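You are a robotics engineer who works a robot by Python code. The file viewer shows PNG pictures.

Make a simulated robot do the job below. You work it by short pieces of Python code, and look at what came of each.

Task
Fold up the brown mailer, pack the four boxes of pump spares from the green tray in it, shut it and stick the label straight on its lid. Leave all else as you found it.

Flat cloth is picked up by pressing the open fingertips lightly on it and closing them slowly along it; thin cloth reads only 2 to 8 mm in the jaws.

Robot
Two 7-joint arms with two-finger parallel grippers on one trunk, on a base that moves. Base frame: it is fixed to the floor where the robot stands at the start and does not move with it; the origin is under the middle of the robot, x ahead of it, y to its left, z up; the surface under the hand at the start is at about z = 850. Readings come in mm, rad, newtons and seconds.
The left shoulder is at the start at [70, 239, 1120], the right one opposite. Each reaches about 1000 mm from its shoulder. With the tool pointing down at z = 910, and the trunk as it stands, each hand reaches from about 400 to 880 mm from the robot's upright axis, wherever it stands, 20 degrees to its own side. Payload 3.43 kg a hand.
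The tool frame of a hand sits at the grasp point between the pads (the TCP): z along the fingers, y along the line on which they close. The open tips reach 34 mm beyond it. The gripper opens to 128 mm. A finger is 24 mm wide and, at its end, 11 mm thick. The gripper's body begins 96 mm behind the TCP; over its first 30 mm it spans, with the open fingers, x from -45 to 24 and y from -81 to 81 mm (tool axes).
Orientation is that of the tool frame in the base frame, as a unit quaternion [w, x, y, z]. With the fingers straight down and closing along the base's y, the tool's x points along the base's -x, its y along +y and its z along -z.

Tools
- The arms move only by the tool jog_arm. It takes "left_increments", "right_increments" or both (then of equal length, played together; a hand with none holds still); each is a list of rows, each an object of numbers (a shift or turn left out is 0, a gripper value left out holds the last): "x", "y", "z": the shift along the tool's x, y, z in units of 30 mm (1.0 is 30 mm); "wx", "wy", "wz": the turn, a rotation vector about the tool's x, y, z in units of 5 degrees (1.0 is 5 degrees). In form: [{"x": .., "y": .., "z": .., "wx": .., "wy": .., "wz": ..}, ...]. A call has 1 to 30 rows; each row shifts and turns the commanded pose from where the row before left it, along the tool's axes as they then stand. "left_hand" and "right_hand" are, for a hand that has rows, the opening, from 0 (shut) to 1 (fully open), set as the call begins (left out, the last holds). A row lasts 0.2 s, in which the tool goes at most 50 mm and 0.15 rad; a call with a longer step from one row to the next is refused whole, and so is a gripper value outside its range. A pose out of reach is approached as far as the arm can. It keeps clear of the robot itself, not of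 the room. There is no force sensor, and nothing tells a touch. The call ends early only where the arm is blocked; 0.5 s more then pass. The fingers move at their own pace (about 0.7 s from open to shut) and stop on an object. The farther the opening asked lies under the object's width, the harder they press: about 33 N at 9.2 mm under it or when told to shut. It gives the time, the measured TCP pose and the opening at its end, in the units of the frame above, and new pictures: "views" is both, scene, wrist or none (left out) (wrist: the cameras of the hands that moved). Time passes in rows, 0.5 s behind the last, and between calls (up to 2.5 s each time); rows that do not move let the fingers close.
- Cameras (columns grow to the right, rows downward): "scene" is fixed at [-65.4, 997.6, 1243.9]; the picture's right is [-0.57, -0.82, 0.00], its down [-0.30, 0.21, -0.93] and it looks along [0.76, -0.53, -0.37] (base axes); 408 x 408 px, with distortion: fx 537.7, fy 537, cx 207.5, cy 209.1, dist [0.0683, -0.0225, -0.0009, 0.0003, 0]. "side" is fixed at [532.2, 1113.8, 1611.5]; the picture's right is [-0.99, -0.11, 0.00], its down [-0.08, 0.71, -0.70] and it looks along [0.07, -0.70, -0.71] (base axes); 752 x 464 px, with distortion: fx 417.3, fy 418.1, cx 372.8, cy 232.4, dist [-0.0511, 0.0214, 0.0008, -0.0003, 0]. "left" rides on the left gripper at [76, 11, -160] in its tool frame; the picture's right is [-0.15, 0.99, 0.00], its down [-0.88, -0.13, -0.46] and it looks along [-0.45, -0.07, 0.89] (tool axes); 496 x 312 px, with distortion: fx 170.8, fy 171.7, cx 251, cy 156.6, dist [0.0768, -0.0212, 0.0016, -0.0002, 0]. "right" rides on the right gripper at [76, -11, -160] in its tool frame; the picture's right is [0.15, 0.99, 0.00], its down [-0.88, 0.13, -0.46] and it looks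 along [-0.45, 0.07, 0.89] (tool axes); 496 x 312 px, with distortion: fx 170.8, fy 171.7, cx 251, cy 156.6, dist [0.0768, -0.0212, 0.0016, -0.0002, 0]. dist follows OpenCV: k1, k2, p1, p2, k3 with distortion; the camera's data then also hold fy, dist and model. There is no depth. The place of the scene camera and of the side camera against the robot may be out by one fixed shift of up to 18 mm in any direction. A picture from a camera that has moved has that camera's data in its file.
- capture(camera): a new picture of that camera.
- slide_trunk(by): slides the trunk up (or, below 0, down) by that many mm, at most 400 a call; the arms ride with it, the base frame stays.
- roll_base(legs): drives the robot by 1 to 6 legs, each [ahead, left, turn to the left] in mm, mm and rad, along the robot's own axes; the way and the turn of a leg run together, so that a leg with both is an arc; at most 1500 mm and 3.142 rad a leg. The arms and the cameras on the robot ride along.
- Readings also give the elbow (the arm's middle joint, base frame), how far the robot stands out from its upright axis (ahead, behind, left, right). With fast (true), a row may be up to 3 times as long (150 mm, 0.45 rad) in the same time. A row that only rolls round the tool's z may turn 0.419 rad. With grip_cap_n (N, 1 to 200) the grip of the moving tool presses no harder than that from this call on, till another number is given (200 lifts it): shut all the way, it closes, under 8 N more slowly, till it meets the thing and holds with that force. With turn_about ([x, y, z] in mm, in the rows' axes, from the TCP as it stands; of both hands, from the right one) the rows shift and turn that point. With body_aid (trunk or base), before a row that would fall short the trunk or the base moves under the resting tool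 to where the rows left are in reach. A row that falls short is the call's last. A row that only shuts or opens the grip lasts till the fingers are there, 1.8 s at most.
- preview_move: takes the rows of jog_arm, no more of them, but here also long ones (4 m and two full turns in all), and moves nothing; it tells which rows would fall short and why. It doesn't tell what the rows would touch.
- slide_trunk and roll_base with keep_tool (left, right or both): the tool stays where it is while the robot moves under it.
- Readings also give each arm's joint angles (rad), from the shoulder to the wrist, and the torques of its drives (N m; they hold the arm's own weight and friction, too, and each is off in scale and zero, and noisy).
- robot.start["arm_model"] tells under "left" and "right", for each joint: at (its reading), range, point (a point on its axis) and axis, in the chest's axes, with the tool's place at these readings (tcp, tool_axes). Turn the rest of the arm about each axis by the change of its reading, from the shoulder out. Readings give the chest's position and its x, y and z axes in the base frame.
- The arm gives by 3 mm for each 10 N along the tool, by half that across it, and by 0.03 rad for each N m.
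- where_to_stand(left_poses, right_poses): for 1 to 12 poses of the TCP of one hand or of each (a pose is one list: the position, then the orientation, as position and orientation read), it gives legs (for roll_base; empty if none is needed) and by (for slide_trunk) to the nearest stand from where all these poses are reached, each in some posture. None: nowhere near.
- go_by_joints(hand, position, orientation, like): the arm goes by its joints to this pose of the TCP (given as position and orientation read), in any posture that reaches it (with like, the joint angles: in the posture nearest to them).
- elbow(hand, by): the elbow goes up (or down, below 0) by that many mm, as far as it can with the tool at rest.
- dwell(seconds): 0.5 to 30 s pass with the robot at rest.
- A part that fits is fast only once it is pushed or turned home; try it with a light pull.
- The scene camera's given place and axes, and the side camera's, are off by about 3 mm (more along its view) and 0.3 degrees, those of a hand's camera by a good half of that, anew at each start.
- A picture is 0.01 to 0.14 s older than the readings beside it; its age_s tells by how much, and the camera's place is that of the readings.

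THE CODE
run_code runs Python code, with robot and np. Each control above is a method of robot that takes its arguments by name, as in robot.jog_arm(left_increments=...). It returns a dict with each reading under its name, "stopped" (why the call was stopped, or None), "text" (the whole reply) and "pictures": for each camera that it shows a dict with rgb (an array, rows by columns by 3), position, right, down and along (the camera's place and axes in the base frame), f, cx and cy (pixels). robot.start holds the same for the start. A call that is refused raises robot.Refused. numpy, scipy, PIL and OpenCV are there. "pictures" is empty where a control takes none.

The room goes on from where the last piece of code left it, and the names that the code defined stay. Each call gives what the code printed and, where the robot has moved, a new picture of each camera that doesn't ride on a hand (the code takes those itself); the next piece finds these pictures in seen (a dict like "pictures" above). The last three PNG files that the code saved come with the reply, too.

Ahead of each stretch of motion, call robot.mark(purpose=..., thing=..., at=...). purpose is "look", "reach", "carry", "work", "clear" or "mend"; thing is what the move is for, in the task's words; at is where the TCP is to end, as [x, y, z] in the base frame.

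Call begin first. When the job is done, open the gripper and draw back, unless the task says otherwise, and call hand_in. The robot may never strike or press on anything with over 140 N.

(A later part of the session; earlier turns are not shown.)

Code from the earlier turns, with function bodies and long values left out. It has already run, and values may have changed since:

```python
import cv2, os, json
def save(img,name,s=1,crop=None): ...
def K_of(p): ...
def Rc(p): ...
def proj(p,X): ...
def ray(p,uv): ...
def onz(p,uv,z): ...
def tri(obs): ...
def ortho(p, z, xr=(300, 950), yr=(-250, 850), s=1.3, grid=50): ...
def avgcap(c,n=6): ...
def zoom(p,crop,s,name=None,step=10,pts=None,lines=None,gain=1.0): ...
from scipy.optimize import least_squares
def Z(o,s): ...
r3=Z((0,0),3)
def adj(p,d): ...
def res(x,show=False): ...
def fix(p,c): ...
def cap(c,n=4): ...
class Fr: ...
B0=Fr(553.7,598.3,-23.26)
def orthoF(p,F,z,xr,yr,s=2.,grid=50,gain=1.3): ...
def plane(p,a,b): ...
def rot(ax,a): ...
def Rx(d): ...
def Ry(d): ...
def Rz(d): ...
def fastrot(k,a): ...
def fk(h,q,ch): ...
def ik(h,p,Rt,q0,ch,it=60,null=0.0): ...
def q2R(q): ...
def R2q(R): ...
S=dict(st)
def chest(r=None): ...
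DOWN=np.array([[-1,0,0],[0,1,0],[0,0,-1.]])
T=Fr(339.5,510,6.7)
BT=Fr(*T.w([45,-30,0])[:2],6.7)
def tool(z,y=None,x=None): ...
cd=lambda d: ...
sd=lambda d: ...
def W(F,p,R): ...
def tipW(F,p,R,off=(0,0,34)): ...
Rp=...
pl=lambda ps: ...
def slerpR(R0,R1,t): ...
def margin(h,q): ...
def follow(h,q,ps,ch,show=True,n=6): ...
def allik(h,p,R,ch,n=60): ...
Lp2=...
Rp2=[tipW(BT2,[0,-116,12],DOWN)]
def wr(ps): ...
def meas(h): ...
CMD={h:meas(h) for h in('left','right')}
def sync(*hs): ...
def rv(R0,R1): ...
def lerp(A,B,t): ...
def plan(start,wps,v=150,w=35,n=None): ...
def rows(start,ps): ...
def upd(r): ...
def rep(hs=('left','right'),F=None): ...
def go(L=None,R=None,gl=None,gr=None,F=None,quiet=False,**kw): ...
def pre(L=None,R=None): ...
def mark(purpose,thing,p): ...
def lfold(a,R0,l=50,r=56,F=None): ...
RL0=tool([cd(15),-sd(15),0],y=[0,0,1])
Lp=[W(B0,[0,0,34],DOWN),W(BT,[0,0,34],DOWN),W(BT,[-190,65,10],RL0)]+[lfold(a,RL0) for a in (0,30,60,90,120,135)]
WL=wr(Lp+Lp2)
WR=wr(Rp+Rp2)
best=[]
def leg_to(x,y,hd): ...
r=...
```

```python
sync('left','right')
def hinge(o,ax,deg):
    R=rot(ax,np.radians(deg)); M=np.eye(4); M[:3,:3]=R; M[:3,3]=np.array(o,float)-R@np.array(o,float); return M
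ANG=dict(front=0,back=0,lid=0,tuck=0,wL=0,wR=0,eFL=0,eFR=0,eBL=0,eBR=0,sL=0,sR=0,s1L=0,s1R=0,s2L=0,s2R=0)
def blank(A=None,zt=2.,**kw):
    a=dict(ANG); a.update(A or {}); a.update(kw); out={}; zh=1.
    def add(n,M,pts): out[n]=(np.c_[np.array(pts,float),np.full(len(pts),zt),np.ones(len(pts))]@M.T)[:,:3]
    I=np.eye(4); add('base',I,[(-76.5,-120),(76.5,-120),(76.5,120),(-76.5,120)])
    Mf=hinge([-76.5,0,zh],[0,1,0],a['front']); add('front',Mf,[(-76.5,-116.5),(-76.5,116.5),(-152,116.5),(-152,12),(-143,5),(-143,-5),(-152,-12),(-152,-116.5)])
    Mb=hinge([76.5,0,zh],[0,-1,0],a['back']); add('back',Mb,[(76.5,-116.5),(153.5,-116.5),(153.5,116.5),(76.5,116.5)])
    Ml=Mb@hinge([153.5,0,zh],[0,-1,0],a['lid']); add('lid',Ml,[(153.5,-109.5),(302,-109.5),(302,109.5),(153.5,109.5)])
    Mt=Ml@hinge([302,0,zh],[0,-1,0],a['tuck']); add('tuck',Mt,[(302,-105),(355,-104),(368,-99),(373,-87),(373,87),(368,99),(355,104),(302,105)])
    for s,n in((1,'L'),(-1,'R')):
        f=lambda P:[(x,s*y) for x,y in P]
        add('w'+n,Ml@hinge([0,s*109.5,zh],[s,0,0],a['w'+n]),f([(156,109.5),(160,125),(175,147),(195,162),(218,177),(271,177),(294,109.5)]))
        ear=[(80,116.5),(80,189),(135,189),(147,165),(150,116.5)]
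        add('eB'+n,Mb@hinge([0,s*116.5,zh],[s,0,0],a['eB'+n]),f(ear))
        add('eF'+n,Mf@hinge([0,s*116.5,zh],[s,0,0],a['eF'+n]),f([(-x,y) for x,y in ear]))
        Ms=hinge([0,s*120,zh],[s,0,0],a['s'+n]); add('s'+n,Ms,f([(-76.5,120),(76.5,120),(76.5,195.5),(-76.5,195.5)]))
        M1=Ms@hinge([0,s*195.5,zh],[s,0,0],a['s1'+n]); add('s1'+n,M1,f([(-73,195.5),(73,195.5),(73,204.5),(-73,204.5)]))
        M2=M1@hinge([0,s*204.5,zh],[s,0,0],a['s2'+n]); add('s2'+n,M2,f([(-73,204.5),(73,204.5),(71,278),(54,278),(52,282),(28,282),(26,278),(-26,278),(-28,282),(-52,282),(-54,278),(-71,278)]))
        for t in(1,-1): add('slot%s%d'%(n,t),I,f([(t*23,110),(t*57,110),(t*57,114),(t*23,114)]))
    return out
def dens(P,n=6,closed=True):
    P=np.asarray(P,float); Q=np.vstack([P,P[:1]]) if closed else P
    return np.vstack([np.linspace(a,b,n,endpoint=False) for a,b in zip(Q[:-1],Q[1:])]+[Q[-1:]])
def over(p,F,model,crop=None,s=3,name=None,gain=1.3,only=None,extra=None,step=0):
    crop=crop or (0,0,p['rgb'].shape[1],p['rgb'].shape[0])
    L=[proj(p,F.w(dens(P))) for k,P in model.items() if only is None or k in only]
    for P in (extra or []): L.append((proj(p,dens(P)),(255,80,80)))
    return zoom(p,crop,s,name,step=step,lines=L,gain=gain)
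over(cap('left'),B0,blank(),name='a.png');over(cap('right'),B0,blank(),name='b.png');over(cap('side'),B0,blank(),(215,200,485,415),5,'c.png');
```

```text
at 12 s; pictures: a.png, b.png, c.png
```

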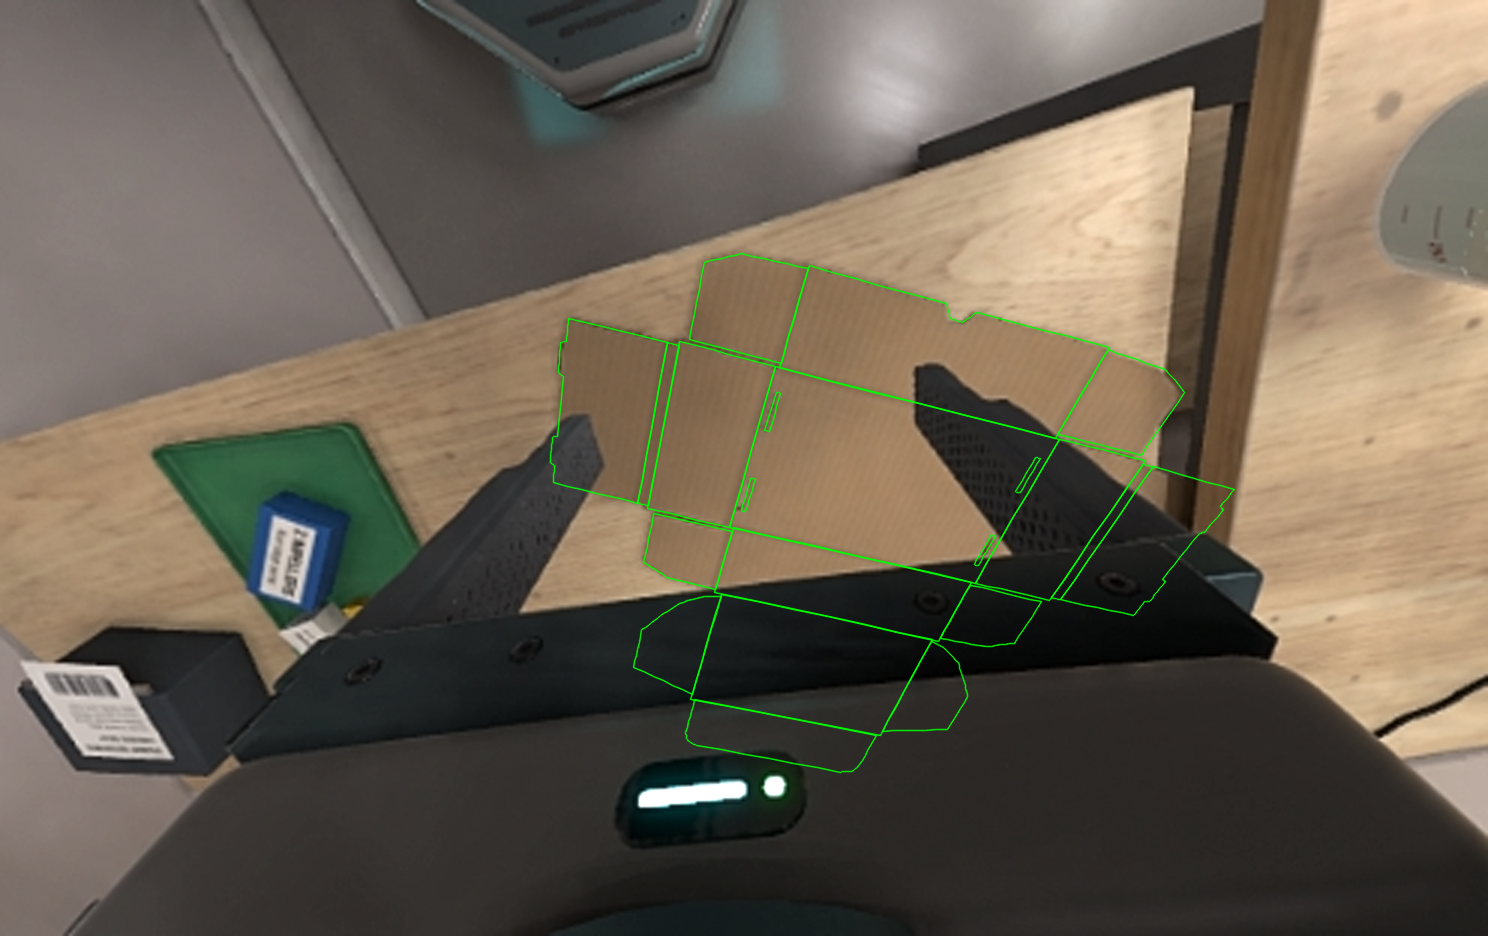

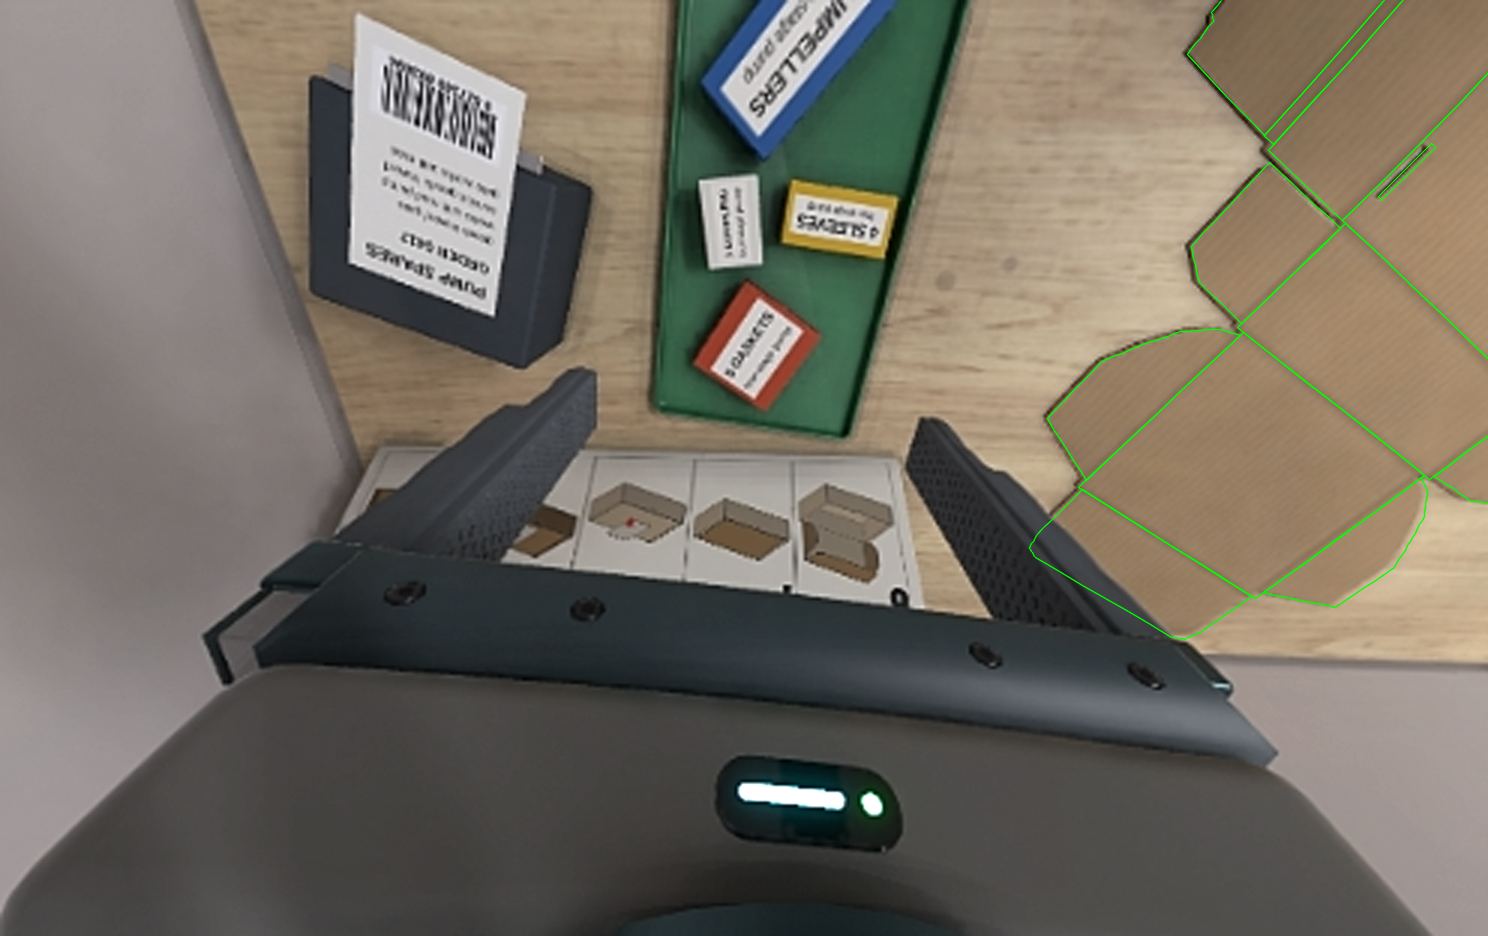

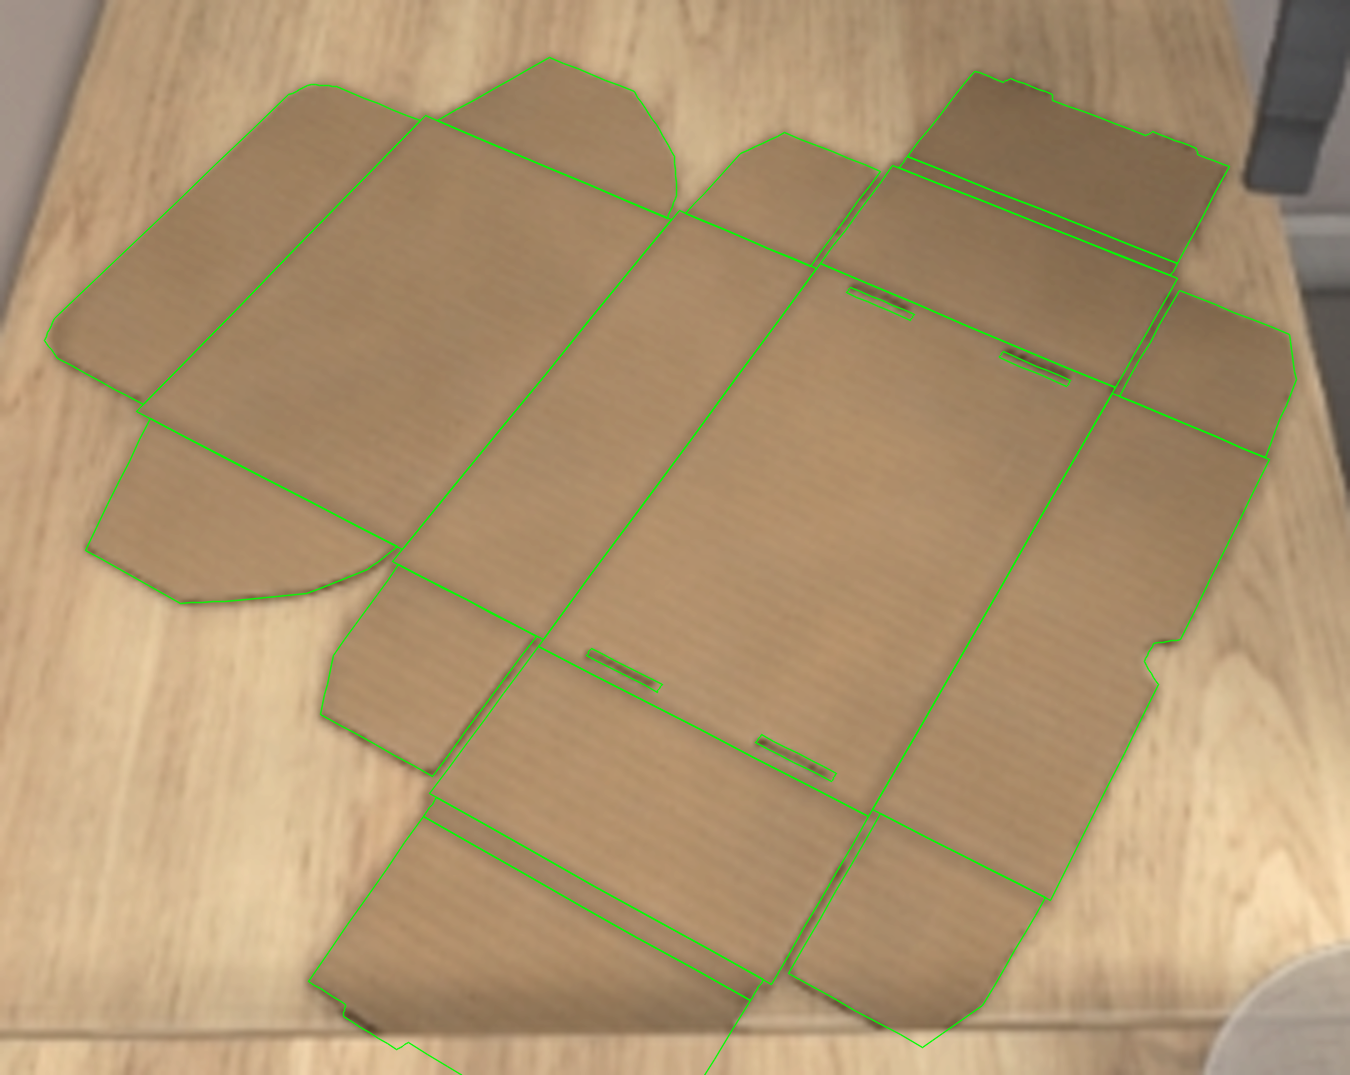

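```python
def RP(pitch,yaw=0,s=1):  # closed fingers pointing across the box (s=1: to the left), camera on top
    return Rz(yaw)@tool([0,s*cd(pitch),-sd(pitch)],x=[0,0,1])
Lt=plan(CMD['left'],[(W(B0,[10,0,75],DOWN),dict(v=200,r=30)),(W(B0,[10,0,42],DOWN),dict(v=90)),(W(B0,[10,0,33],DOWN),dict(v=25))])
Rt=plan(CMD['right'],[tipW(BT,[125,-250,110],RP(40))],v=150,w=32)
print(len(Lt),len(Rt))
if pre(Lt,Rt):
    mark('reach','brown mailer',Lt[-1]); go(Lt,Rt,gr=0,F=B0)
```

```text
11 16
preview: every row is in reach
t 16.2 rows 16
left tcp [10.7  0.6 37.2] dev [0.7 0.6 4.2] [0.1 0.  0.1] grip 127.7 q [ 1.11  0.35 -1.29  1.02  1.15 -1.43  0.11] elbow [-54. 230. 336.]
right tcp [ 135.3 -347.9  132.6] dev [-2.9 -1.9  0.7] [ 0.1 -0.   0.2] grip 0.0 q [ 1.05  0.74 -1.27  1.32 -1.08  1.06 -1.32] elbow [-136. -633.  348.]
at 16 s; pictures: scene, side
```

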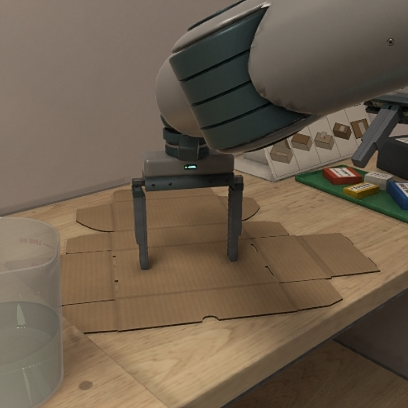

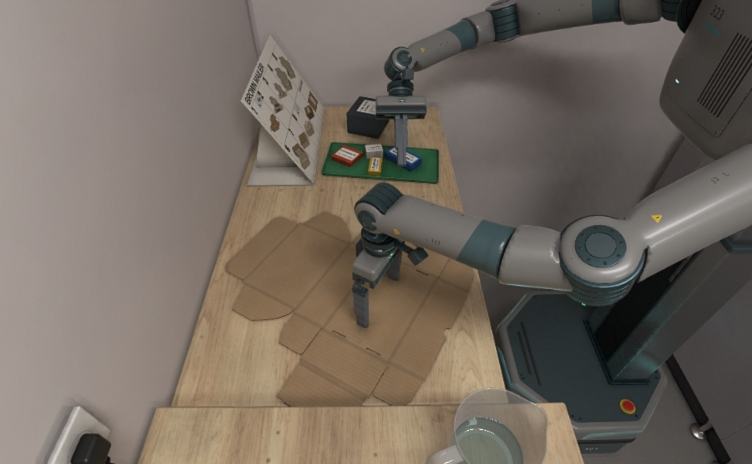

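```python
BT=Fr(*T.w([42,-30,0])[:2],6.7)
Lt=plan(CMD['left'],[W(BT,[10,0,33],DOWN)],v=75,w=12)
if pre(Lt):
    mark('work','brown mailer',Lt[-1]); go(Lt,F=BT)
    over(cap('side'),BT,blank(),(260,150,560,400),4.5,'a.png');over(cap('left'),BT,blank(),name='b.png');over(cap('right'),BT,blank(),name='c.png')
```

```text
preview: every row is in reach
t 19.6 rows 15
left tcp [11.6  0.3 37.2] dev [1.6 0.3 4.2] [-0.  -0.3  0.1] grip 127.7 q [ 0.91  0.45 -1.26  1.73  0.98 -1.63  1.17] elbow [-109.  272.  272.]
at 20 s; pictures: scene, side, a.png, b.png, c.png
```

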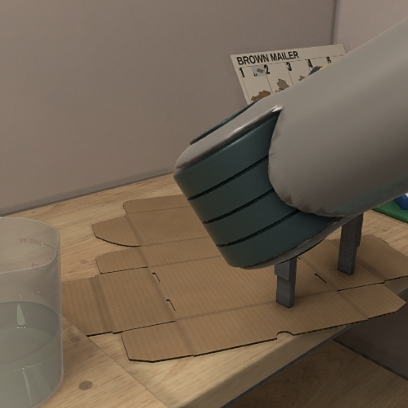

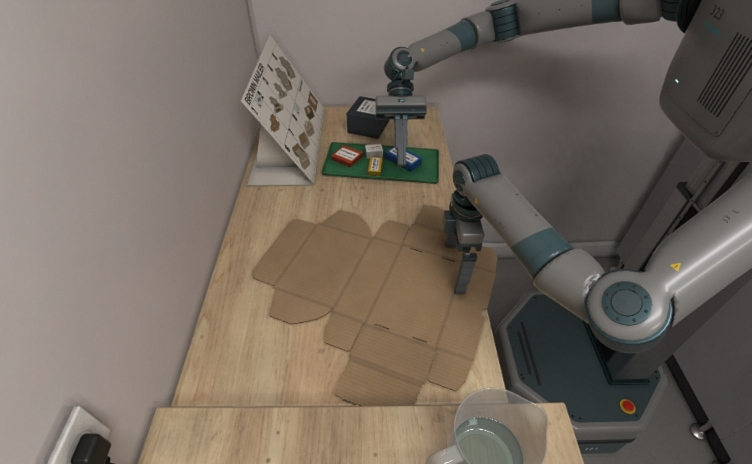

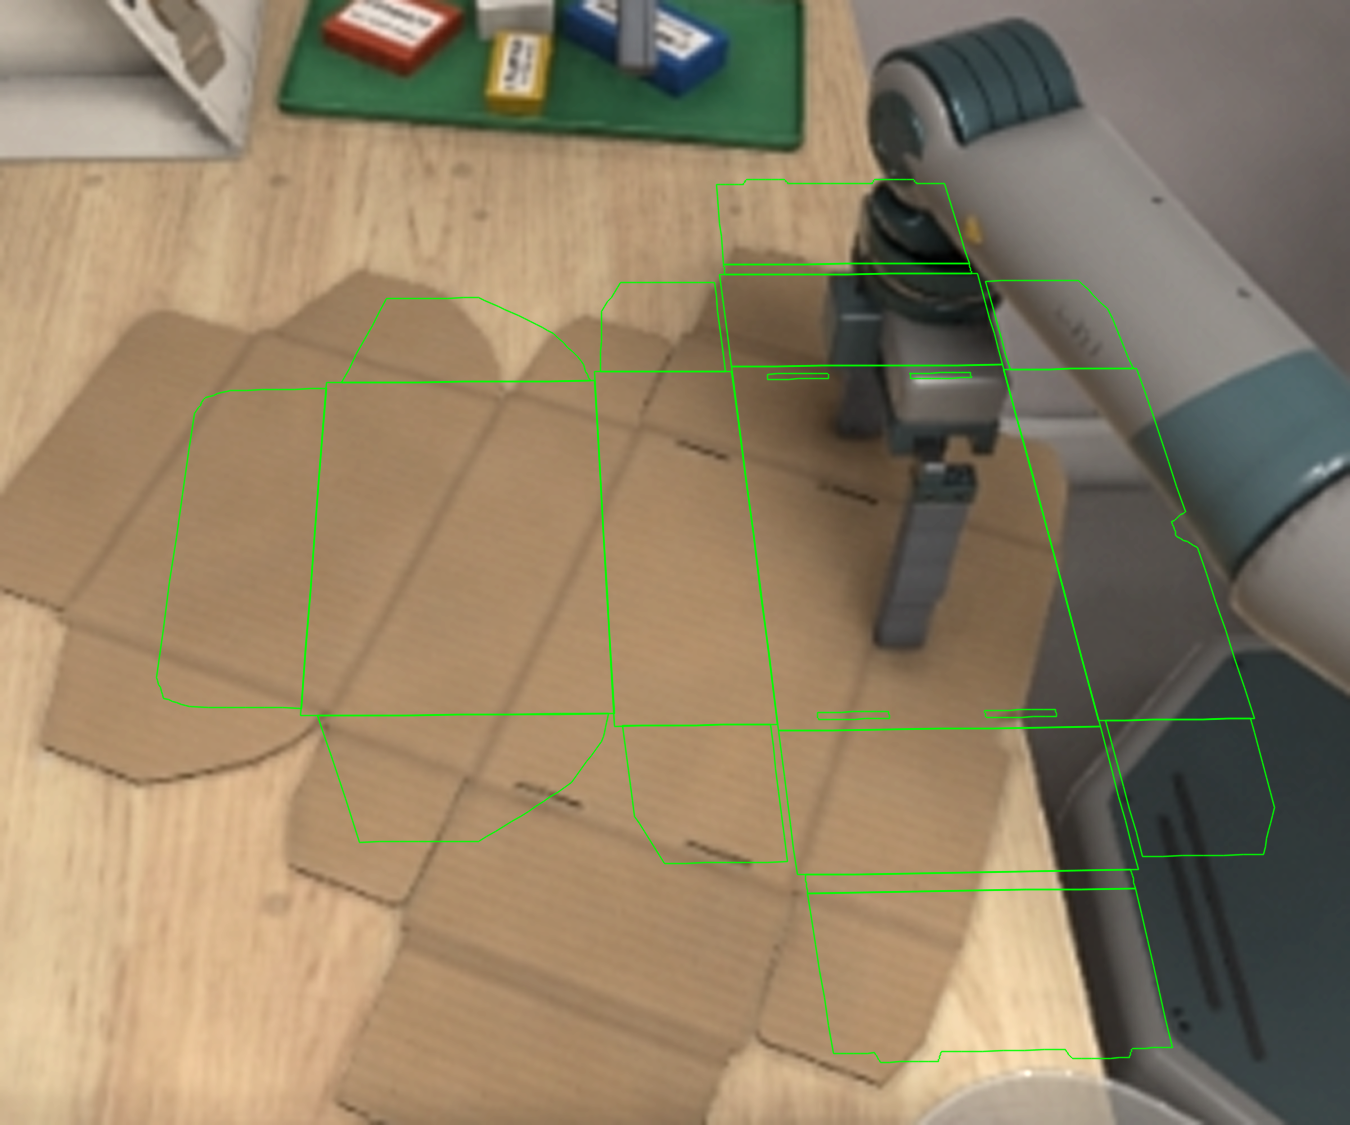

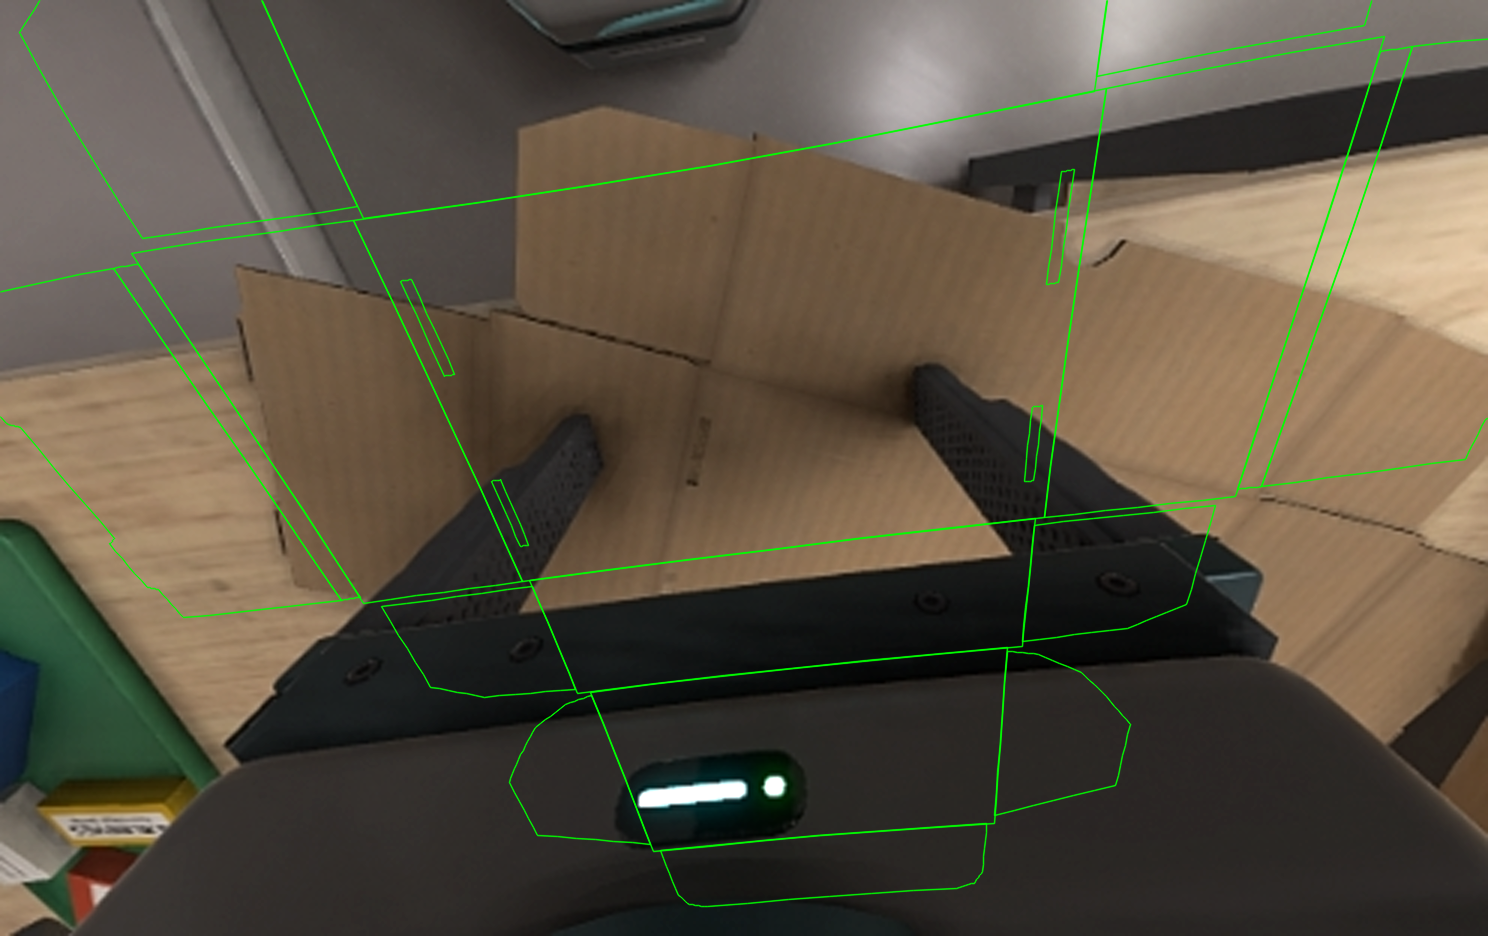

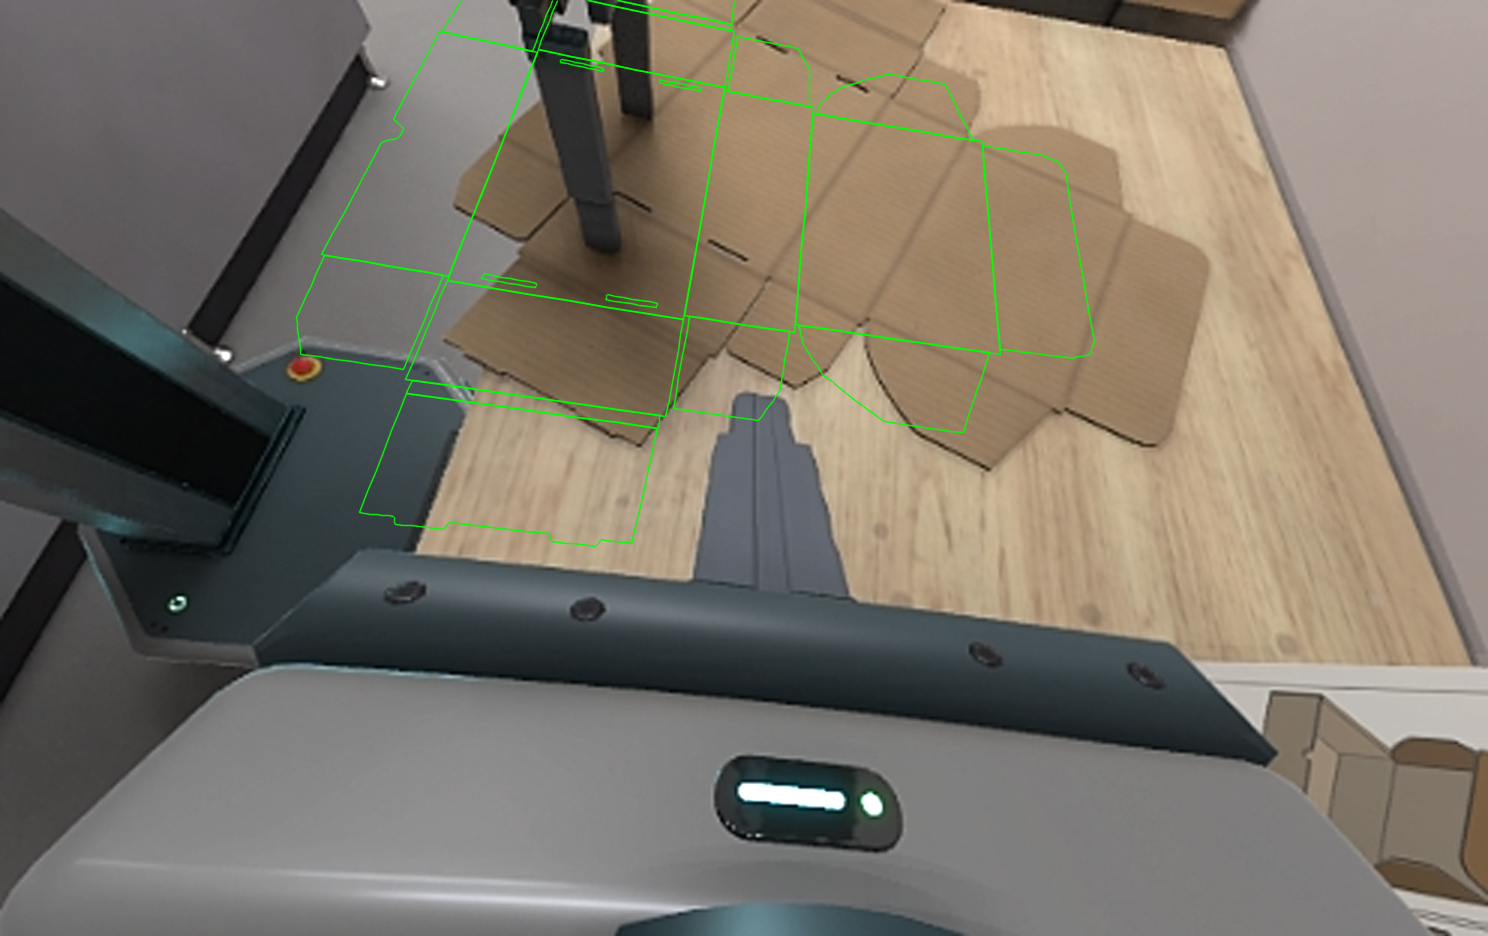

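```python
def fitF(ob,F0,zfree=False):
    def f(x):
        F=Fr(x[0],x[1],x[2],850+(x[3] if zfree else 0)); return np.r_[np.concatenate([proj(p,F.w(m))[0]-uv for p,uv,m in ob]),x[3]*1e-3]
    s=least_squares(f,[F0.o[0],F0.o[1],F0.deg,0],loss='soft_l1'); F=Fr(*s.x[:3])
    print(F,'in T',T.l(F.o).round(1),round(F.deg-6.7,2),'dz',s.x[3].round(1),'res',s.fun[:-1].round(1)); return F
ps,pl_,pr=cap('side'),cap('left'),cap('right')
z=Z((260,150),4.5)
ob=[(ps,z(468,778),[76.8,118,2]),(ps,z(795,890),[-76.8,118,2]),(ps,z(640,415),[77,-119,2]),(ps,z(44,745),[271,176.5,2]),(ps,z(141,783),[218,176.5,2]),(ps,z(402,905),[80.5,189,2]),(ps,z(880,1085),[-135,189,2]),
(pl_,r3(755,135),[-152,-116.5,2]),(pl_,r3(710,363),[-77,-117,2]),(pl_,r3(1125,240),[-152,12.5,2]),(pl_,r3(237,266),[-71,-278,2]),(pl_,r3(518,129),[-135,-189,2]),
(pr,r3(990,468),[271,-177,2]),(pr,r3(795,386),[135,-189,2]),(pr,r3(640,443),[70.5,-278,2]),(pr,r3(444,340),[-71,-278,2])]
B=fitF(ob,B0,True)
m=blank()
print({k:T.l(B.w(m[k])).round(0)[:,:2].tolist() for k in('front','eFR','s2L','s2R')})
over(ps,B,m,(240,180,520,420),5,'a.png');
```

```text
Fr(479.9,561.9,-15.68) in T [145.5  35.2   0. ] -22.38 dz -0.3 res [ 1.4  0.4  0.4  0.2  0.3  2.8 -0.2  0.1  0.3 -0.1  0.6  0.5  1.4 -0.2
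  0.7  0.9 -0.4  1.2  0.6  0.6 -0.   0.2 -0.2  0.4 -0.4  0.7 -0.4  0.6
 -1.1  1.2 -2.  -0.3]
{'front': [[30.0, -43.0], [119.0, 172.0], [49.0, 201.0], [10.0, 104.0], [15.0, 94.0], [11.0, 85.0], [0.0, 82.0], [-39.0, -15.0]], 'eFR': [[27.0, -42.0], [-0.0, -109.0], [-51.0, -88.0], [-53.0, -61.0], [-38.0, -15.0]], 's2L': [[156.0, 252.0], [291.0, 197.0], [317.0, 265.0], [301.0, 272.0], [301.0, 276.0], [279.0, 285.0], [275.0, 282.0], [227.0, 302.0], [227.0, 307.0], [205.0, 316.0], [201.0, 313.0], [186.0, 319.0]], 's2R': [[0.0, -126.0], [135.0, -182.0], [105.0, -249.0], [90.0, -242.0], [86.0, -245.0], [64.0, -236.0], [64.0, -232.0], [16.0, -212.0], [12.0, -215.0], [-10.0, -206.0], [-10.0, -201.0], [-26.0, -195.0]]}
at 20 s; pictures: a.png
```

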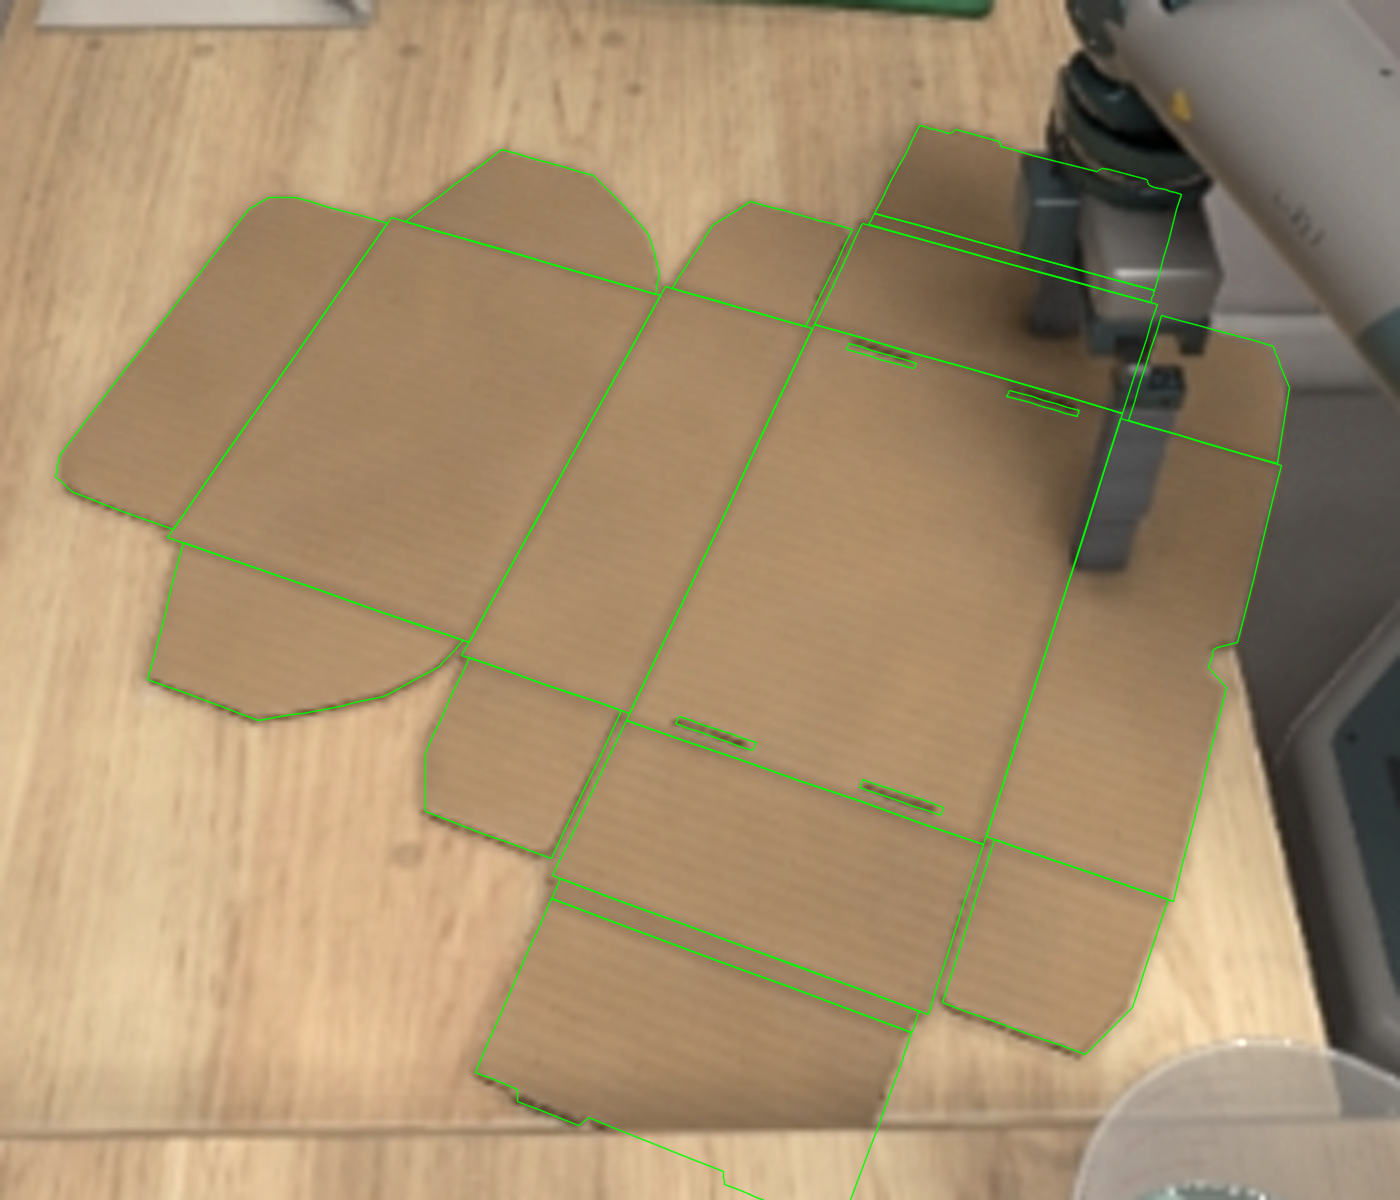

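```python
from matplotlib.path import Path as MPath
```

```text
Traceback (most recent call last):
  File "code22", line 2, in <module>
    from matplotlib.path import Path as MPath
ModuleNotFoundError: No module named 'matplotlib'
at 20 s; pictures: none, as the robot has not moved
```

```python
def hboxes(w):
    b={}
    for s,n in((1,'+'),(-1,'-')):
        lo,hi=sorted((s*w/2,s*(w/2+11))); b['tip'+n]=([-12,lo,-4],[12,hi,34])
        lo,hi=sorted((s*w/2,s*(w/2+17))); b['fin'+n]=([-12,lo,-96],[12,hi,-4])
    b['rail']=([-24,-81,-126],[24,81,-96]); b['hous']=([-30,-85,-165],[30,85,-120]); b['sbox']=([-52,-40,-170],[-24,40,-112])
    b['wrist']=([-46,-46,-285],[46,46,-165]); b['cam']=([30,-30,-190],[97,30,-142])
    return {k:(np.array(l,float),np.array(h,float)) for k,(l,h) in b.items()}
def cloud(P,step=4):
    P=np.asarray(P,float); e=P[1]-P[0]; e/=np.linalg.norm(e); n=np.cross(P[1]-P[0],P[-1]-P[0]); n/=np.linalg.norm(n); f=np.cross(n,e)
    Q=np.c_[(P-P[0])@e,(P-P[0])@f].astype(np.float32)
    g=[(x,y) for x in np.arange(Q[:,0].min(),Q[:,0].max(),step) for y in np.arange(Q[:,1].min(),Q[:,1].max(),step) if cv2.pointPolygonTest(Q,(float(x),float(y)),False)>=0]
    g=np.array(g).reshape(-1,2); edge=np.vstack([np.linspace(a,b,int(np.linalg.norm(b-a)/2)+2) for a,b in zip(P,np.roll(P,-1,0))])
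    return np.vstack([P[0]+g[:,:1]*e+g[:,1:]*f,edge])
def boxcloud(lo,hi,step=8):
    g=[np.linspace(l,h,max(int((h-l)/step)+1,2)) for l,h in zip(lo,hi)]; G=np.stack(np.meshgrid(*g,indexing='ij'),-1).reshape(-1,3)
    return G[(np.isclose(G,lo)|np.isclose(G,hi)).any(1)]
ENV={'table':T.w(np.vstack([boxcloud([0,-780,-35],[612,282,0],10),np.linspace([0,-780,0],[0,282,0],500)])),
 'table2':T.w(boxcloud([-82,307,10],[600,520,49],12)),'jug':T.w(boxcloud([15,325,49],[145,470,205],10)),
 'tray':boxcloud([435,3,850],[772,178,862],8),'items':boxcloud([495,25,850],[755,165,892],8),
 'card':cloud([[787,222,850],[838,-200,850],[975,-184,1075],[924,238,1075]],10),'disp':boxcloud([590,-170,850],[750,-30,935],10)}
def clouds(F,m): return {k:F.w(cloud(P)) for k,P in m.items() if not k.startswith('slot')}
def handcloud(pose,w): return np.vstack([boxcloud(l,h,8) for l,h in hboxes(w).values()])@pose[1].T+pose[0]
def check(ps,w,cl,lim=12,env=True,start=None,skip=()):
    al=dict(ENV) if env else {}; al.update(cl); out={}
    if start is not None: ps=[start]+list(ps)
    fine=[(i+t,lerp(A,Bq,t)) for i,(A,Bq) in enumerate(zip(ps[:-1],ps[1:])) for t in(.5,1)] or [(0,ps[0])]
    for i,(p,R) in fine:
        hb=hboxes(w(i) if callable(w) else w)
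        for k,c in al.items():
            if k in skip: continue
            q=(c-p)@R; q=q[(np.abs(q[:,0])<130)&(np.abs(q[:,1])<120)&(q[:,2]<70)&(q[:,2]>-320)]
            if not len(q): continue
            for n,(lo,hi) in hb.items():
                d=np.maximum(lo-q,q-hi); dist=(np.linalg.norm(np.maximum(d,0),axis=1)+np.minimum(d.max(1),0)).min()
                if dist<lim and dist<out.get((n,k),(99,))[0]: out[(n,k)]=(round(float(dist),1),i)
    print('close:',{a+'/'+b:v for (a,b),v in out.items()}); return out
RH=tool([1,0,0],y=[0,0,1])
p0=CMD['left']
Lt=plan(p0,[((p0[0]+[-10,0,55],p0[1]),dict(v=120,r=25)),(W(B,[-175,-100,95],Ry(58)@RH),dict(r=50)),W(B,[-205,-102,4],Ry(3)@RH)],v=170,w=38)
print(len(Lt)); check(Lt,128,clouds(B,blank()),lim=25); pre(Lt)
o=follow('left',np.array(S['left_joint angles']),Lt[::3]+Lt[-1:],chest())
```

```text
25
close: {'tip+/table': (20.8, 0.5), 'tip-/table': (20.7, 0.5), 'tip+/base': (18.9, 0.5), 'tip+/front': (18.8, 0.5), 'tip-/sR': (18.7, 0.5)}
preview: every row is in reach
  left 0.0 0.39 [ 1.    0.47 -1.39  1.73  1.06 -1.55  1.22] elbow [-92. 276. 301.]
  left 0.0 0.46 [ 1.15  0.51 -1.54  1.9   1.1  -1.54  1.18] elbow [-73. 292. 353.]
  left 0.0 0.47 [ 1.23  0.54 -1.69  2.04  0.98 -1.5   0.99] elbow [-67. 301. 377.]
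  left 0.0 0.34 [ 1.26  0.56 -1.8   2.17  0.81 -1.48  0.78] elbow [-70. 312. 387.]
  left 0.0 0.22 [ 1.25  0.62 -1.87  2.29  0.62 -1.46  0.51] elbow [-83. 332. 384.]
  left 0.0 0.13 [ 1.18  0.7  -1.91  2.38  0.39 -1.41  0.18] elbow [-111.  362.  369.]
  left 0.0 0.1 [ 0.91  0.82 -1.91  2.4  -0.18 -1.31 -0.01] elbow [-185.  402.  310.]
  left 0.0 0.14 [ 0.56  0.85 -1.81  2.18 -0.91 -1.16  0.18] elbow [-273.  412.  248.]
  left 0.0 0.38 [ 0.36  0.78 -1.72  1.88 -1.44 -1.18  0.51] elbow [-318.  390.  204.]
  left 0.0 0.64 [ 0.31  0.79 -1.65  1.88 -1.46 -1.13  0.51] elbow [-332.  391.  200.]
at 20 s; pictures: scene, side
```

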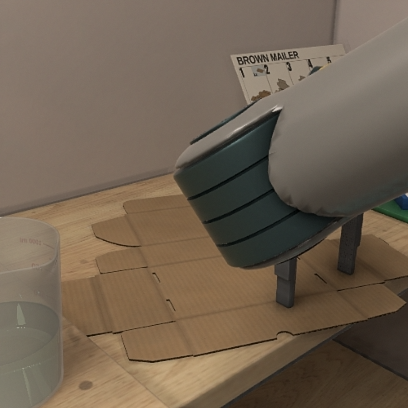

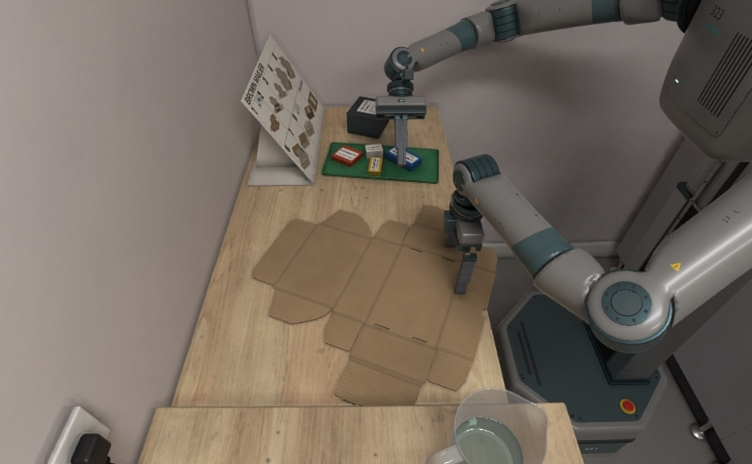

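```python
Lt=plan(p0,[((p0[0]+[-10,0,55],p0[1]),dict(v=120,r=25)),(W(B,[-175,-100,95],Ry(58)@RH),dict(r=50)),W(B,[-200,-102,2],RH)],v=170,w=38)
mark('reach','brown mailer',Lt[-1]); go(Lt,F=B)
m=blank()
over(cap('side'),B,m,(240,180,600,420),4,'a.png');over(cap('left'),B,m,name='b.png',extra=[T.w([[0,-400,0],[0,280,0]])]);over(cap('scene'),B,m,name='c.png',extra=[T.w([[0,-400,0],[0,280,0]])]);
```

```text
t 25.6 rows 25
left tcp [-201.6 -102.1    2.7] dev [-1.6 -0.1  0.7] [-0.   0.1 -0.1] grip 127.8 q [ 0.53  0.72 -1.98  1.83 -1.41 -1.37  0.57] elbow [-267.  371.  210.]
at 26 s; pictures: scene, side, a.png, b.png, c.png
```

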